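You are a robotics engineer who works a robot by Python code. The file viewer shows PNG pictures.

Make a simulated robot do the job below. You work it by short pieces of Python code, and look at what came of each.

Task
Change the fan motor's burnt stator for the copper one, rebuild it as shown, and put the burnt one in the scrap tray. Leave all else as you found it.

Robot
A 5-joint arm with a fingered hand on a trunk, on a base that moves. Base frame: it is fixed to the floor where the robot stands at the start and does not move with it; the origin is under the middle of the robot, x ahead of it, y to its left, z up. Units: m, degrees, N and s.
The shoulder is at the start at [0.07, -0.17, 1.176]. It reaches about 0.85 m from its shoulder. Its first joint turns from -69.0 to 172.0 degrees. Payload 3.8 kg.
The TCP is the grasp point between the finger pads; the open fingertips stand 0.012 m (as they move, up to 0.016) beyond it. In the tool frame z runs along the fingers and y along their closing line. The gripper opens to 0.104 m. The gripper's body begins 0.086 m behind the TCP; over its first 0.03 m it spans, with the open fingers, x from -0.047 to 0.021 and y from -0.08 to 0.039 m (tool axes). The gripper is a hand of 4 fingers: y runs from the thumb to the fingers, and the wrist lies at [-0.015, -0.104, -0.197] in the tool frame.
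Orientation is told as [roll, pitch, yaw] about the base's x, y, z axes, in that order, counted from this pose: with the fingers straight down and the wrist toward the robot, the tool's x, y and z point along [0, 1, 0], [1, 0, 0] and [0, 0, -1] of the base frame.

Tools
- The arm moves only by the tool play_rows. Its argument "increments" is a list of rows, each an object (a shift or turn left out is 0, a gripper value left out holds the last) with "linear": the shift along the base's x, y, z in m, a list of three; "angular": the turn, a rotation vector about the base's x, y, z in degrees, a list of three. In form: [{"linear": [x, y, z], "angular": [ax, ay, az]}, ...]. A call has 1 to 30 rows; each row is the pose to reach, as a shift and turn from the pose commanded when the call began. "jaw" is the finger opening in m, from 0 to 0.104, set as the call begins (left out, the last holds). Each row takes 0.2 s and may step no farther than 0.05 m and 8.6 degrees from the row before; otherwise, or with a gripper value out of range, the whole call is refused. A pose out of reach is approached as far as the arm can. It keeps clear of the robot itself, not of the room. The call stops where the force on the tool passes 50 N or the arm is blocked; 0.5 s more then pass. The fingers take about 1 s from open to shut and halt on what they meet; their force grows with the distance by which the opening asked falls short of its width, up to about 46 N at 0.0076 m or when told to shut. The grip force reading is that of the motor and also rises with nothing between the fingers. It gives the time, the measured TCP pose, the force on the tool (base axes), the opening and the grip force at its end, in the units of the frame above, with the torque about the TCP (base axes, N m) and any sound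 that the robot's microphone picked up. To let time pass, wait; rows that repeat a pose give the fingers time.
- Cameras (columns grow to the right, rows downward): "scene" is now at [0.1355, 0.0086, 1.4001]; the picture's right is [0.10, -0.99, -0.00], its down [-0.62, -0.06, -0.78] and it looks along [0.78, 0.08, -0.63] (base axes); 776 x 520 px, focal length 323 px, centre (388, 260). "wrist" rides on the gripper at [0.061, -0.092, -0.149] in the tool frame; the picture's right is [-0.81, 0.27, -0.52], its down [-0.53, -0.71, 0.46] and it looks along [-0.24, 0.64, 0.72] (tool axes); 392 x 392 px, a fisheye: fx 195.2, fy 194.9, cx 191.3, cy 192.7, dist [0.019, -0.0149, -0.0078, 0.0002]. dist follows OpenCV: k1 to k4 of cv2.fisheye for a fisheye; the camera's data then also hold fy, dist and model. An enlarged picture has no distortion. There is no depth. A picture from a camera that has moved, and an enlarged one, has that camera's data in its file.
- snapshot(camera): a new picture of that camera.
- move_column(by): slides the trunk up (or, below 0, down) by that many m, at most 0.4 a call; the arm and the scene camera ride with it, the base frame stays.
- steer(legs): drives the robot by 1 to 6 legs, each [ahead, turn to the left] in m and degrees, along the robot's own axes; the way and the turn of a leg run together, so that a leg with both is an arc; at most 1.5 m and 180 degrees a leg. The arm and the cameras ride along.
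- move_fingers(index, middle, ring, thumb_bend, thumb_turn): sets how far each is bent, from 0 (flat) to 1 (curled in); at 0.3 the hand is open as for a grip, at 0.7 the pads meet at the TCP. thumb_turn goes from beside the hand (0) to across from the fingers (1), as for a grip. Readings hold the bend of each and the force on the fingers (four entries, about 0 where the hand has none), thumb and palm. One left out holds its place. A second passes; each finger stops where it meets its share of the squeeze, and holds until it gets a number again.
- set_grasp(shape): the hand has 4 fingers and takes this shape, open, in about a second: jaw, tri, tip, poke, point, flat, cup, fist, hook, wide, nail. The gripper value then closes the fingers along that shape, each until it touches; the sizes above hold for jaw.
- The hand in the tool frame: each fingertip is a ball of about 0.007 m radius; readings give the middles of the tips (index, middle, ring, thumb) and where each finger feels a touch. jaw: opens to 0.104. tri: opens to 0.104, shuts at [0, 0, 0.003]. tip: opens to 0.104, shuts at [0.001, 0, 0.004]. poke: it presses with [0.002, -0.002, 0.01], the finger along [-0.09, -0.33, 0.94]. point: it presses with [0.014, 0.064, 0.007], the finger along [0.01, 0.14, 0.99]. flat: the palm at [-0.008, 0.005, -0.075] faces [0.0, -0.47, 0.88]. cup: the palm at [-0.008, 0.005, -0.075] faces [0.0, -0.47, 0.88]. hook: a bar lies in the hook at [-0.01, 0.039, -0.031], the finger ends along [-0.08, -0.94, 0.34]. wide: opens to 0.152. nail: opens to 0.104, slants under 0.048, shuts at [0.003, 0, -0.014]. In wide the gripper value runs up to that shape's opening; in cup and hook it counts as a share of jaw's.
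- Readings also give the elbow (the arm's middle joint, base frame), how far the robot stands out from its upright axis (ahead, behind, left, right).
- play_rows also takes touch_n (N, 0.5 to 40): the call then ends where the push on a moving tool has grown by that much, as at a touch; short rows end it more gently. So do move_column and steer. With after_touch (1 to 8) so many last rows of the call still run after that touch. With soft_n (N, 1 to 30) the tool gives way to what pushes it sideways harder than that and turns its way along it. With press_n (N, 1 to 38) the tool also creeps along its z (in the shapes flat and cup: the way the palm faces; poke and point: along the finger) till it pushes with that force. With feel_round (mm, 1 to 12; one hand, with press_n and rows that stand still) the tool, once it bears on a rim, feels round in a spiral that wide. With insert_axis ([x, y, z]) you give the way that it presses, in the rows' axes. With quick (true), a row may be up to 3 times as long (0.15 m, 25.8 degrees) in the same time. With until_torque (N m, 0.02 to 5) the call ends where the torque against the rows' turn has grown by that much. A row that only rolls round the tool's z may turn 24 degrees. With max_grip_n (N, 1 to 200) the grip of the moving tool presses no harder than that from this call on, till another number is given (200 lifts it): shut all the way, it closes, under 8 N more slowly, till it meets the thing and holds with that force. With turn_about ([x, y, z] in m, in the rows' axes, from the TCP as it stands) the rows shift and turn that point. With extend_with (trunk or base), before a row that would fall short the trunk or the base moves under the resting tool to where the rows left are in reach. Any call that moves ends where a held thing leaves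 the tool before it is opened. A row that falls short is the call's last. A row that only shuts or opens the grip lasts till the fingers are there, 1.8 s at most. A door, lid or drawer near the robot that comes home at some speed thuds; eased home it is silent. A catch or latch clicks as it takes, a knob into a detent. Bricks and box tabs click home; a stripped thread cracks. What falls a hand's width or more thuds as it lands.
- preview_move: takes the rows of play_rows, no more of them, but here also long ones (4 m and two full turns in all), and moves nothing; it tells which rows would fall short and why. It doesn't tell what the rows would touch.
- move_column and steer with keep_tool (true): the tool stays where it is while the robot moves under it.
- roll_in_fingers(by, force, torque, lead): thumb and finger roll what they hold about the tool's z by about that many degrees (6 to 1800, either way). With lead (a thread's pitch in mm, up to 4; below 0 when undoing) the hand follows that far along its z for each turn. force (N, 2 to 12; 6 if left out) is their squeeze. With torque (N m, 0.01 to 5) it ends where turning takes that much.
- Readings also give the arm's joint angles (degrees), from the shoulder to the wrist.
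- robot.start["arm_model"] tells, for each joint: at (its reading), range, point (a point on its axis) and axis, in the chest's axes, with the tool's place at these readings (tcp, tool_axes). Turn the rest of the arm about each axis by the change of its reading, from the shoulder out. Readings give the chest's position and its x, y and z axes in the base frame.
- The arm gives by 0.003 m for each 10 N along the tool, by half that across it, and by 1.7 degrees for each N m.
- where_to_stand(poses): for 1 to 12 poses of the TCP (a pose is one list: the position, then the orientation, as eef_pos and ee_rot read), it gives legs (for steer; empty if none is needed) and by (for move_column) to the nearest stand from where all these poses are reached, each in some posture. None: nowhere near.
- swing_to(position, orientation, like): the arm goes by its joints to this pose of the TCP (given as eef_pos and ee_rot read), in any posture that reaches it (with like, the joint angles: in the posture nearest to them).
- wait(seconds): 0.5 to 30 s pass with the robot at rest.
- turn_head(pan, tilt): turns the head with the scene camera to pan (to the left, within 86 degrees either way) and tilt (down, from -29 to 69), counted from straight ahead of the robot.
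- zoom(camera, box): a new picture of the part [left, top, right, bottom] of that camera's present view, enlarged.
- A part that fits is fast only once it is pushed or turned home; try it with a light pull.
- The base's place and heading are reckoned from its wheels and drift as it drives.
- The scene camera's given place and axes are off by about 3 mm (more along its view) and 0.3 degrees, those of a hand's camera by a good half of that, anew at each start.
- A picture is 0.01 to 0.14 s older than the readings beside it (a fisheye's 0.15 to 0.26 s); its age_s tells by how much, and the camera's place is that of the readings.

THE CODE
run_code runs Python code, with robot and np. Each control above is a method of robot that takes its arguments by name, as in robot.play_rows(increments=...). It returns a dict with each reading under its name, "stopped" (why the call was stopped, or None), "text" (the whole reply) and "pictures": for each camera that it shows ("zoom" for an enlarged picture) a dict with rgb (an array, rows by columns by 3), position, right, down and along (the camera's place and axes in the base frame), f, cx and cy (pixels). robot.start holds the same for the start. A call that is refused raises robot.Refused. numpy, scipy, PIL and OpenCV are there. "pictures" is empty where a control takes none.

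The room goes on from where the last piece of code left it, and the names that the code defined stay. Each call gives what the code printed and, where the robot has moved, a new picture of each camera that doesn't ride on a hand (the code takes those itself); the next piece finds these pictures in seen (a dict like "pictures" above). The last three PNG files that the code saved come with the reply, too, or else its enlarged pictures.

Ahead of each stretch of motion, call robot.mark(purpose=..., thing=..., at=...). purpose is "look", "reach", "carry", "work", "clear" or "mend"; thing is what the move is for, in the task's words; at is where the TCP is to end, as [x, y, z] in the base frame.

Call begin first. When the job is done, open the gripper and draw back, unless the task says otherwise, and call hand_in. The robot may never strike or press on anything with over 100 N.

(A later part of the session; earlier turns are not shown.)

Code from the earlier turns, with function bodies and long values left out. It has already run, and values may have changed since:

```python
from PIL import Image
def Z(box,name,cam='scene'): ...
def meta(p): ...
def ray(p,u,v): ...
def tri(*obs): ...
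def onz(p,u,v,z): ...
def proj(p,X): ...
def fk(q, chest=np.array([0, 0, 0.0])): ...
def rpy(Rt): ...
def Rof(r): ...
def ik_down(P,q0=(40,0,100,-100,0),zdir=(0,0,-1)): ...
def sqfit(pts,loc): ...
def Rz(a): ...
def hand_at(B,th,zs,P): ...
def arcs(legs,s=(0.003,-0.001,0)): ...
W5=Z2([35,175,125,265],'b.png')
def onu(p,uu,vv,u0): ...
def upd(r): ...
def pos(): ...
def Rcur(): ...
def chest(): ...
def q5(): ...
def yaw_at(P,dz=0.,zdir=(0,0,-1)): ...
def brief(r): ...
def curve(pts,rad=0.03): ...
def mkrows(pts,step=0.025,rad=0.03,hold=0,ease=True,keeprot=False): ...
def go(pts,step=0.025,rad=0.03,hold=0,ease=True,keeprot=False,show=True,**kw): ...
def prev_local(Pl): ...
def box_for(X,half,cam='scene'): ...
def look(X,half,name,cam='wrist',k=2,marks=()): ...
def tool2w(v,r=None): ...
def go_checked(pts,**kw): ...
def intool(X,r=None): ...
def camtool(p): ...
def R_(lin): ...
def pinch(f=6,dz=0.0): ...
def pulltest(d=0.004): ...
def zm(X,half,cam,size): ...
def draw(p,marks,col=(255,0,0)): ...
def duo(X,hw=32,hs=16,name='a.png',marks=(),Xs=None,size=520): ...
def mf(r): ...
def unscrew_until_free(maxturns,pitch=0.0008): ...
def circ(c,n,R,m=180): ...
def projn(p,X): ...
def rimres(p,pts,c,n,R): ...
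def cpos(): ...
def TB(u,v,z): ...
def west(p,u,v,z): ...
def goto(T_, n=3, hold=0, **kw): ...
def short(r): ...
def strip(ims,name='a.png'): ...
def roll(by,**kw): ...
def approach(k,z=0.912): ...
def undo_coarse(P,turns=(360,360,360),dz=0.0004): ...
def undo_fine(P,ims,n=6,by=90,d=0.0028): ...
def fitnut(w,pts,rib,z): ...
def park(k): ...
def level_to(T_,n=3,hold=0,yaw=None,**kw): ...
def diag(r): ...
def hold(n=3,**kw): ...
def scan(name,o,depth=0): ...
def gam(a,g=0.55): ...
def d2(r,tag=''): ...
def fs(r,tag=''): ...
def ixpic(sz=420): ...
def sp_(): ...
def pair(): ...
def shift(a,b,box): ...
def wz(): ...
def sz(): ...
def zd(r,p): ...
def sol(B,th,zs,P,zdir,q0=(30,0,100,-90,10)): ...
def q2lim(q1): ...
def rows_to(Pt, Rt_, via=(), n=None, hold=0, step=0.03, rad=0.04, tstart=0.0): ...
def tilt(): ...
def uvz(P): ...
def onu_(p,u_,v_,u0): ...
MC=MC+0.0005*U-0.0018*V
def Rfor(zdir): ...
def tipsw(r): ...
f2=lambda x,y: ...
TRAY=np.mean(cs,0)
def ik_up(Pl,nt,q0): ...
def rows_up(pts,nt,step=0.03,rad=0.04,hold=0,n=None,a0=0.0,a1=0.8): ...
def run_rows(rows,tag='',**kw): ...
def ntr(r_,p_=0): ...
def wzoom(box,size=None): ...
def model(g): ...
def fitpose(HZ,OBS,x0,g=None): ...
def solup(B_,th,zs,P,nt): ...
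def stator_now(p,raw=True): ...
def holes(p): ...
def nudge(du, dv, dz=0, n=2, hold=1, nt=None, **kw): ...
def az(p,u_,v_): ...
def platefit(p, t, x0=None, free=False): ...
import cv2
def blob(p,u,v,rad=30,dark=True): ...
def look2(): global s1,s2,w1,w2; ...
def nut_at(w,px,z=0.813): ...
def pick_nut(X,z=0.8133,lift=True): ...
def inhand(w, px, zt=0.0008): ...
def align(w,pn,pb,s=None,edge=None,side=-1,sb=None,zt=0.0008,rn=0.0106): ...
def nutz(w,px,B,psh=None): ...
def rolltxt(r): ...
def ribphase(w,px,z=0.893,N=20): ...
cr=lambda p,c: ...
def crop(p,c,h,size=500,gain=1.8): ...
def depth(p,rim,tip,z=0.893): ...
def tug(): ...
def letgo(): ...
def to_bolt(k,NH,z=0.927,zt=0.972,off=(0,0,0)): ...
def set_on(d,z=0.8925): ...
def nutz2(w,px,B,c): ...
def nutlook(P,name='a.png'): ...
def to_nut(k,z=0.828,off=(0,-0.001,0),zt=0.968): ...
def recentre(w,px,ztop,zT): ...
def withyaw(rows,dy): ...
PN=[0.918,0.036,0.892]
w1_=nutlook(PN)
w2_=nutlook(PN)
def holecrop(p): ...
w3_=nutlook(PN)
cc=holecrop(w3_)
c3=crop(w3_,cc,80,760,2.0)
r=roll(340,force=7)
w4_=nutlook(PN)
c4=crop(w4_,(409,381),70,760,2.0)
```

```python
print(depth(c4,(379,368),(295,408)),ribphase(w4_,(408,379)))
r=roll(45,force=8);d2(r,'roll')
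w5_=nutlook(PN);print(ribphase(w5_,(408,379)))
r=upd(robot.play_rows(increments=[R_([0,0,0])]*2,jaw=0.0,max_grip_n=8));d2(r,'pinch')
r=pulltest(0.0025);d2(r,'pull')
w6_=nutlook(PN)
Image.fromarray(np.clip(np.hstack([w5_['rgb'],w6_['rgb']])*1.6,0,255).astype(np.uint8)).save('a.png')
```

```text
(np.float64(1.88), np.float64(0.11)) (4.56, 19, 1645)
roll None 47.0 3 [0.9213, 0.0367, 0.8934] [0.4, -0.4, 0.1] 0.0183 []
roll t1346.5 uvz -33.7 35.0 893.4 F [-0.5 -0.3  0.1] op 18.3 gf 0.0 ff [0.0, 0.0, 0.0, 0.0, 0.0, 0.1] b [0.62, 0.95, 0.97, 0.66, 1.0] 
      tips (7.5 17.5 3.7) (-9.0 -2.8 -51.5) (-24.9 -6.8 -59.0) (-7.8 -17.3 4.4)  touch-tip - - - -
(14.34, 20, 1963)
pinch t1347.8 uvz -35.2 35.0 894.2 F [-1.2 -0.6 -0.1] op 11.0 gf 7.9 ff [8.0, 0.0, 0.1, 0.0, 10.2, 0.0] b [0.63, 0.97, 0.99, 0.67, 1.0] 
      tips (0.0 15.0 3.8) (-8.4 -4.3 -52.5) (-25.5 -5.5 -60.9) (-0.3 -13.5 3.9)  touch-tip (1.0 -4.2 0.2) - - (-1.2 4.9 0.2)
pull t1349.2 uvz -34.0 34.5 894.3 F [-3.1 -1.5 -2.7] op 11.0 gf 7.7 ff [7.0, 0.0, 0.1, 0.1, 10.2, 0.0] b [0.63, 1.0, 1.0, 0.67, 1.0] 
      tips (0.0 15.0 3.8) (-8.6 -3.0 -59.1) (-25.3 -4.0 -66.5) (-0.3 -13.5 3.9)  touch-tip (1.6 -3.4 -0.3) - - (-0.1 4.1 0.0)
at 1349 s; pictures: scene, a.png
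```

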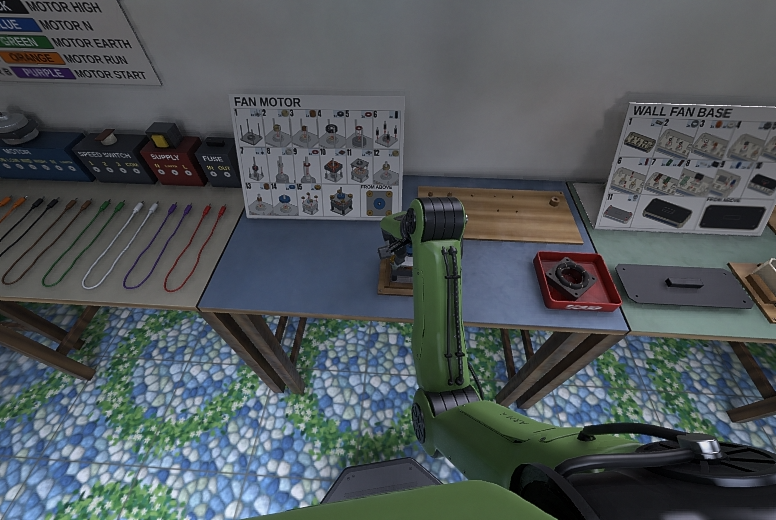

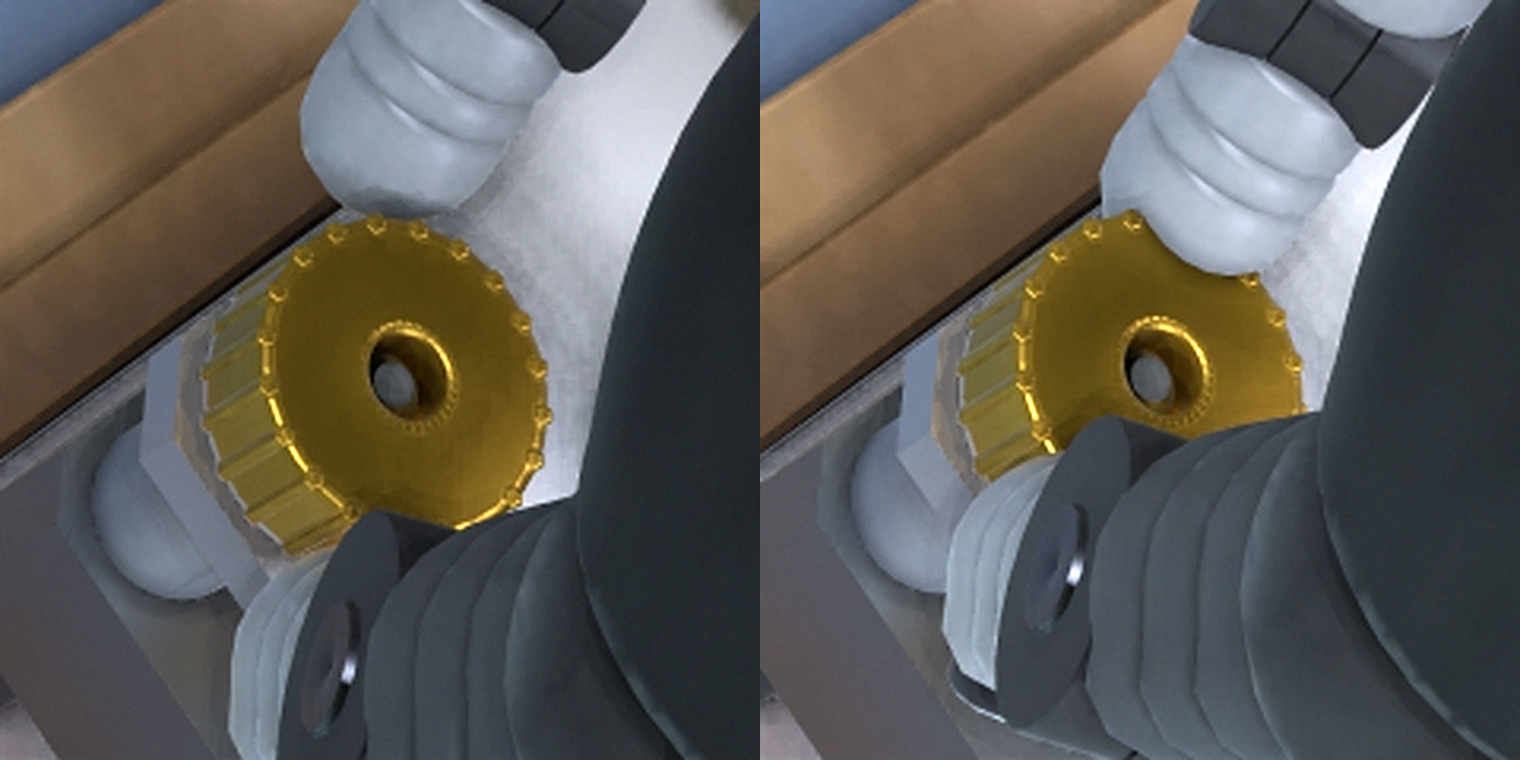

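```python
r=letgo();d2(r,'let go')
END=np.array([0.85,-0.14,1.01])
robot.mark(purpose='clear',thing='fan motor',at=list(END))
r=upd(robot.move_column(by=0.09));d2(r,'up')
rows=mkrows([END],step=0.03)
ok=[dy for dy in (0,-1,1,-2,2) if 'every row is in reach' in robot.preview_move(increments=withyaw(rows,dy))['text']];print(ok,yaw_at(END))
if ok:
    r=upd(robot.play_rows(increments=withyaw(rows,float(np.mean(ok))),jaw=0.104));d2(r,'back');print(r['eef_pos'],r['ee_rot'])
w,s=duo(np.array([MC[0],MC[1],0.875]),hw=45,hs=32,size=760)
tr=zm(np.array(TRAY)*[1,1,0]+[0,0,0.82] if np.size(TRAY)==3 else np.r_[TRAY,0.82],55,'scene',700);Image.fromarray(tr['rgb']).save('b.png')
```

```text
let go t1351.5 uvz -32.3 35.1 908.5 F [ 0.3  1.  -0.5] op 32.8 gf 0.0 ff [0.0, 0.1, 0.1, 0.0, 0.1, 0.0] b [0.56, 0.93, 0.95, 0.57, 1.0] 
      tips (-0.5 23.3 4.0) (-8.6 -4.2 -46.6) (-24.9 -7.2 -56.2) (0.3 -24.9 3.3)  touch-tip - - - -
up t1353.2 uvz -32.8 34.0 996.4 F [ 0.5 -0.9 -0.3] op 32.8 gf 0.0 ff [0.0, 0.0, 0.1, 0.0, 0.0, 0.0] b [0.56, 0.93, 0.95, 0.57, 1.0] 
      tips (-0.5 23.3 4.0) (-8.6 -4.2 -46.6) (-24.9 -7.2 -56.2) (0.3 -24.9 3.3)  touch-tip - - - -
[0, -1, 1] (array([  0.0002,  -0.    , -27.1526]), array([  13.6074,   17.6229,  130.5088, -111.4304,   29.256 ]), np.float64(1.4499998360100381e-06))
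back t1355.3 uvz -73.1 -151.7 1011.1 F [ 0.4 -1.5 -0.9] op 103.1 gf 0.1 ff [0.1, 0.0, 0.0, 0.0, 0.1, 0.1] b [0.31, 0.93, 0.95, 0.3, 0.97] 
      tips (-0.5 58.2 2.9) (-8.6 -4.2 -46.6) (-24.9 -7.2 -56.2) (0.2 -58.7 1.9)  touch-tip - - - -
[0.8489, -0.1399, 1.0111] [0.2, -0.3, -27.4]
at 1355 s; pictures: scene, a.png, b.png
```

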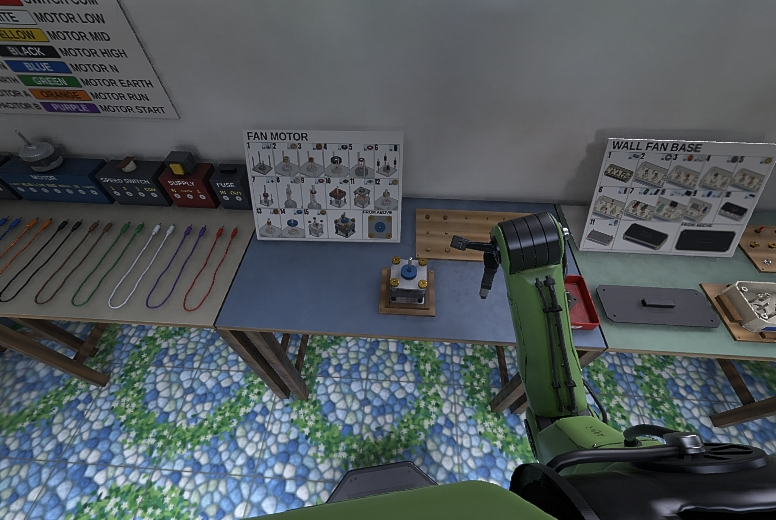

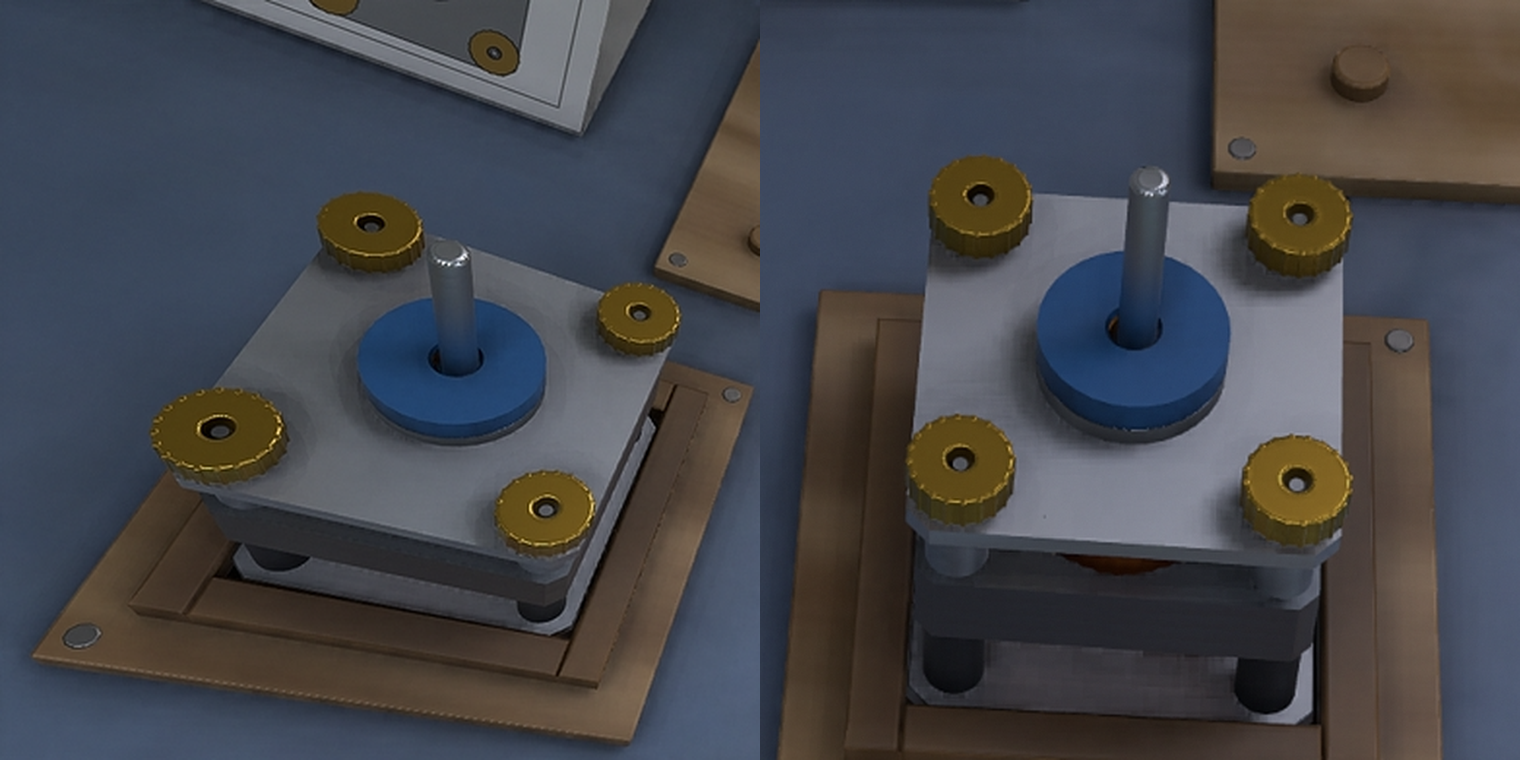

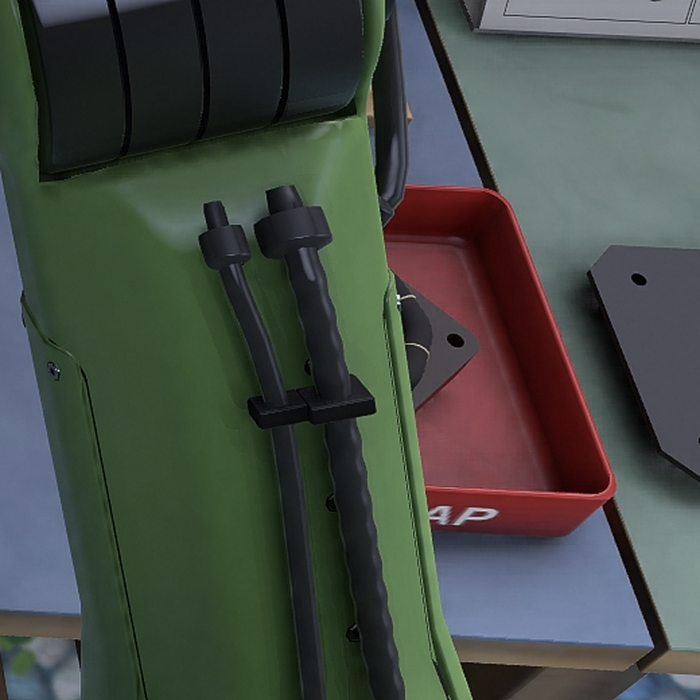

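```python
P={'FL':((371,222),(981,194)),'FR':((639,312),(1299,215)),'NR':((546,508),(1297,480)),'NL':((219,428),(960,459)),'shaft':((450,249),(1150,177)),'cap':((455,358),(1134,327))}
for k_,(a_,b_) in P.items():
    X,e_=tri((w,*a_),(s,*b_));print(k_,X.round(4),e_)
rs=lambda im,h:np.array(Image.fromarray(im).resize((int(im.shape[1]*h/im.shape[0]),h),Image.LANCZOS))
Image.fromarray(np.hstack([rs(W5['rgb'],700),rs(w['rgb'],700)])).save('a.png')
now=robot.snapshot(camera='scene')['pictures']['scene']['rgb']
st=robot.start['pictures']['scene']['rgb']
Image.fromarray(np.hstack([rs(st,640),rs(now,640)])).save('b.png')
```

```text
FL [0.9881 0.024  0.8902] [0.03, 0.03]
FR [ 0.9781 -0.0415  0.8853] [0.46, 0.46]
NR [ 0.9083 -0.0281  0.8918] [1.05, 1.05]
NL [0.9215 0.0369 0.8917] [0.54, 0.54]
shaft [ 0.9509 -0.0028  0.9381] [0.32, 0.32]
cap [ 0.9487 -0.0019  0.8922] [0.53, 0.53]
at 1355 s; pictures: a.png, b.png
```

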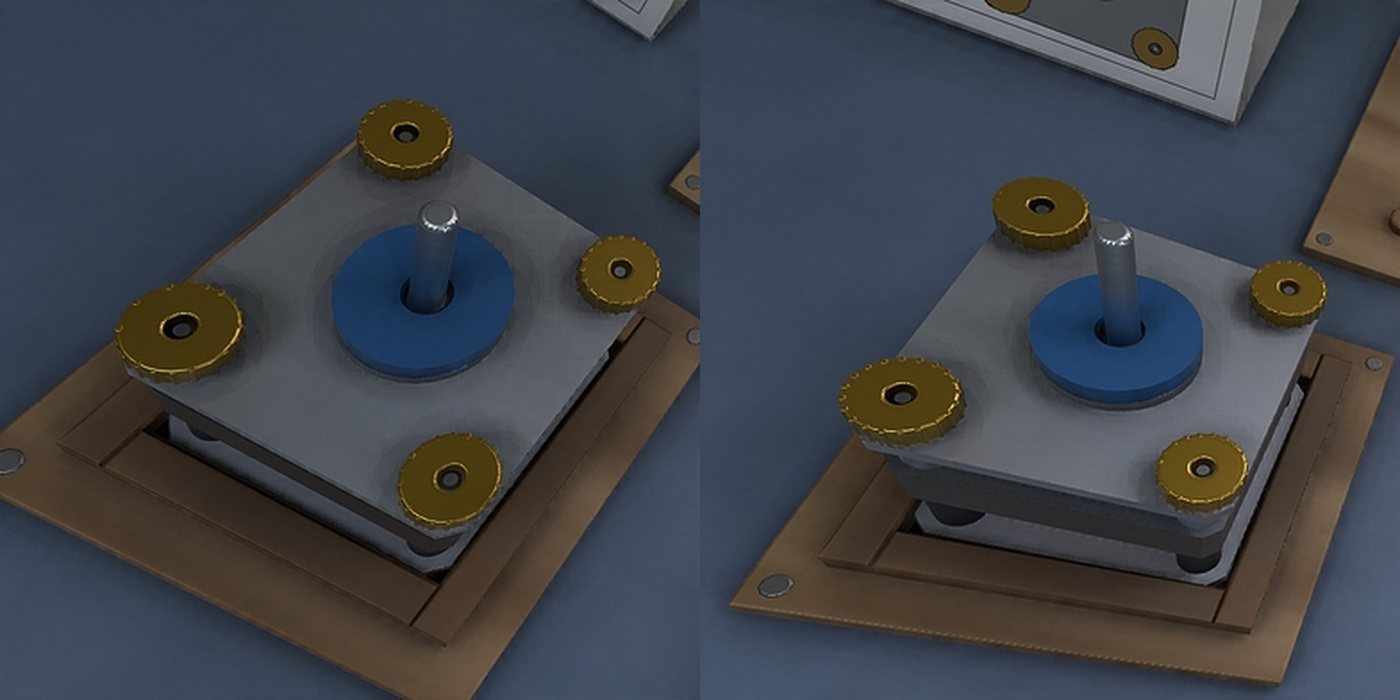

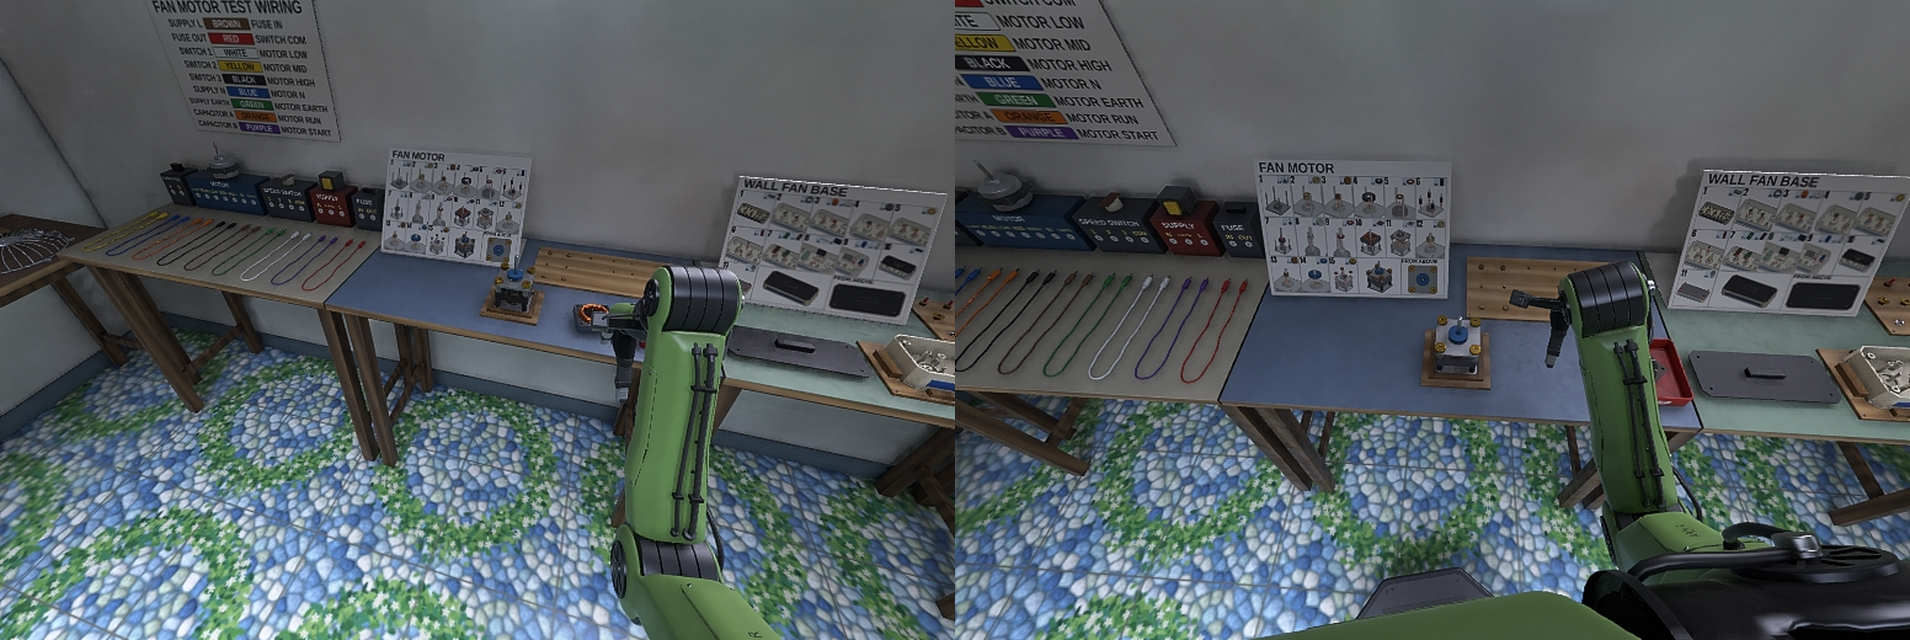

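Request:
hand_in()

```text
Handed in.
```

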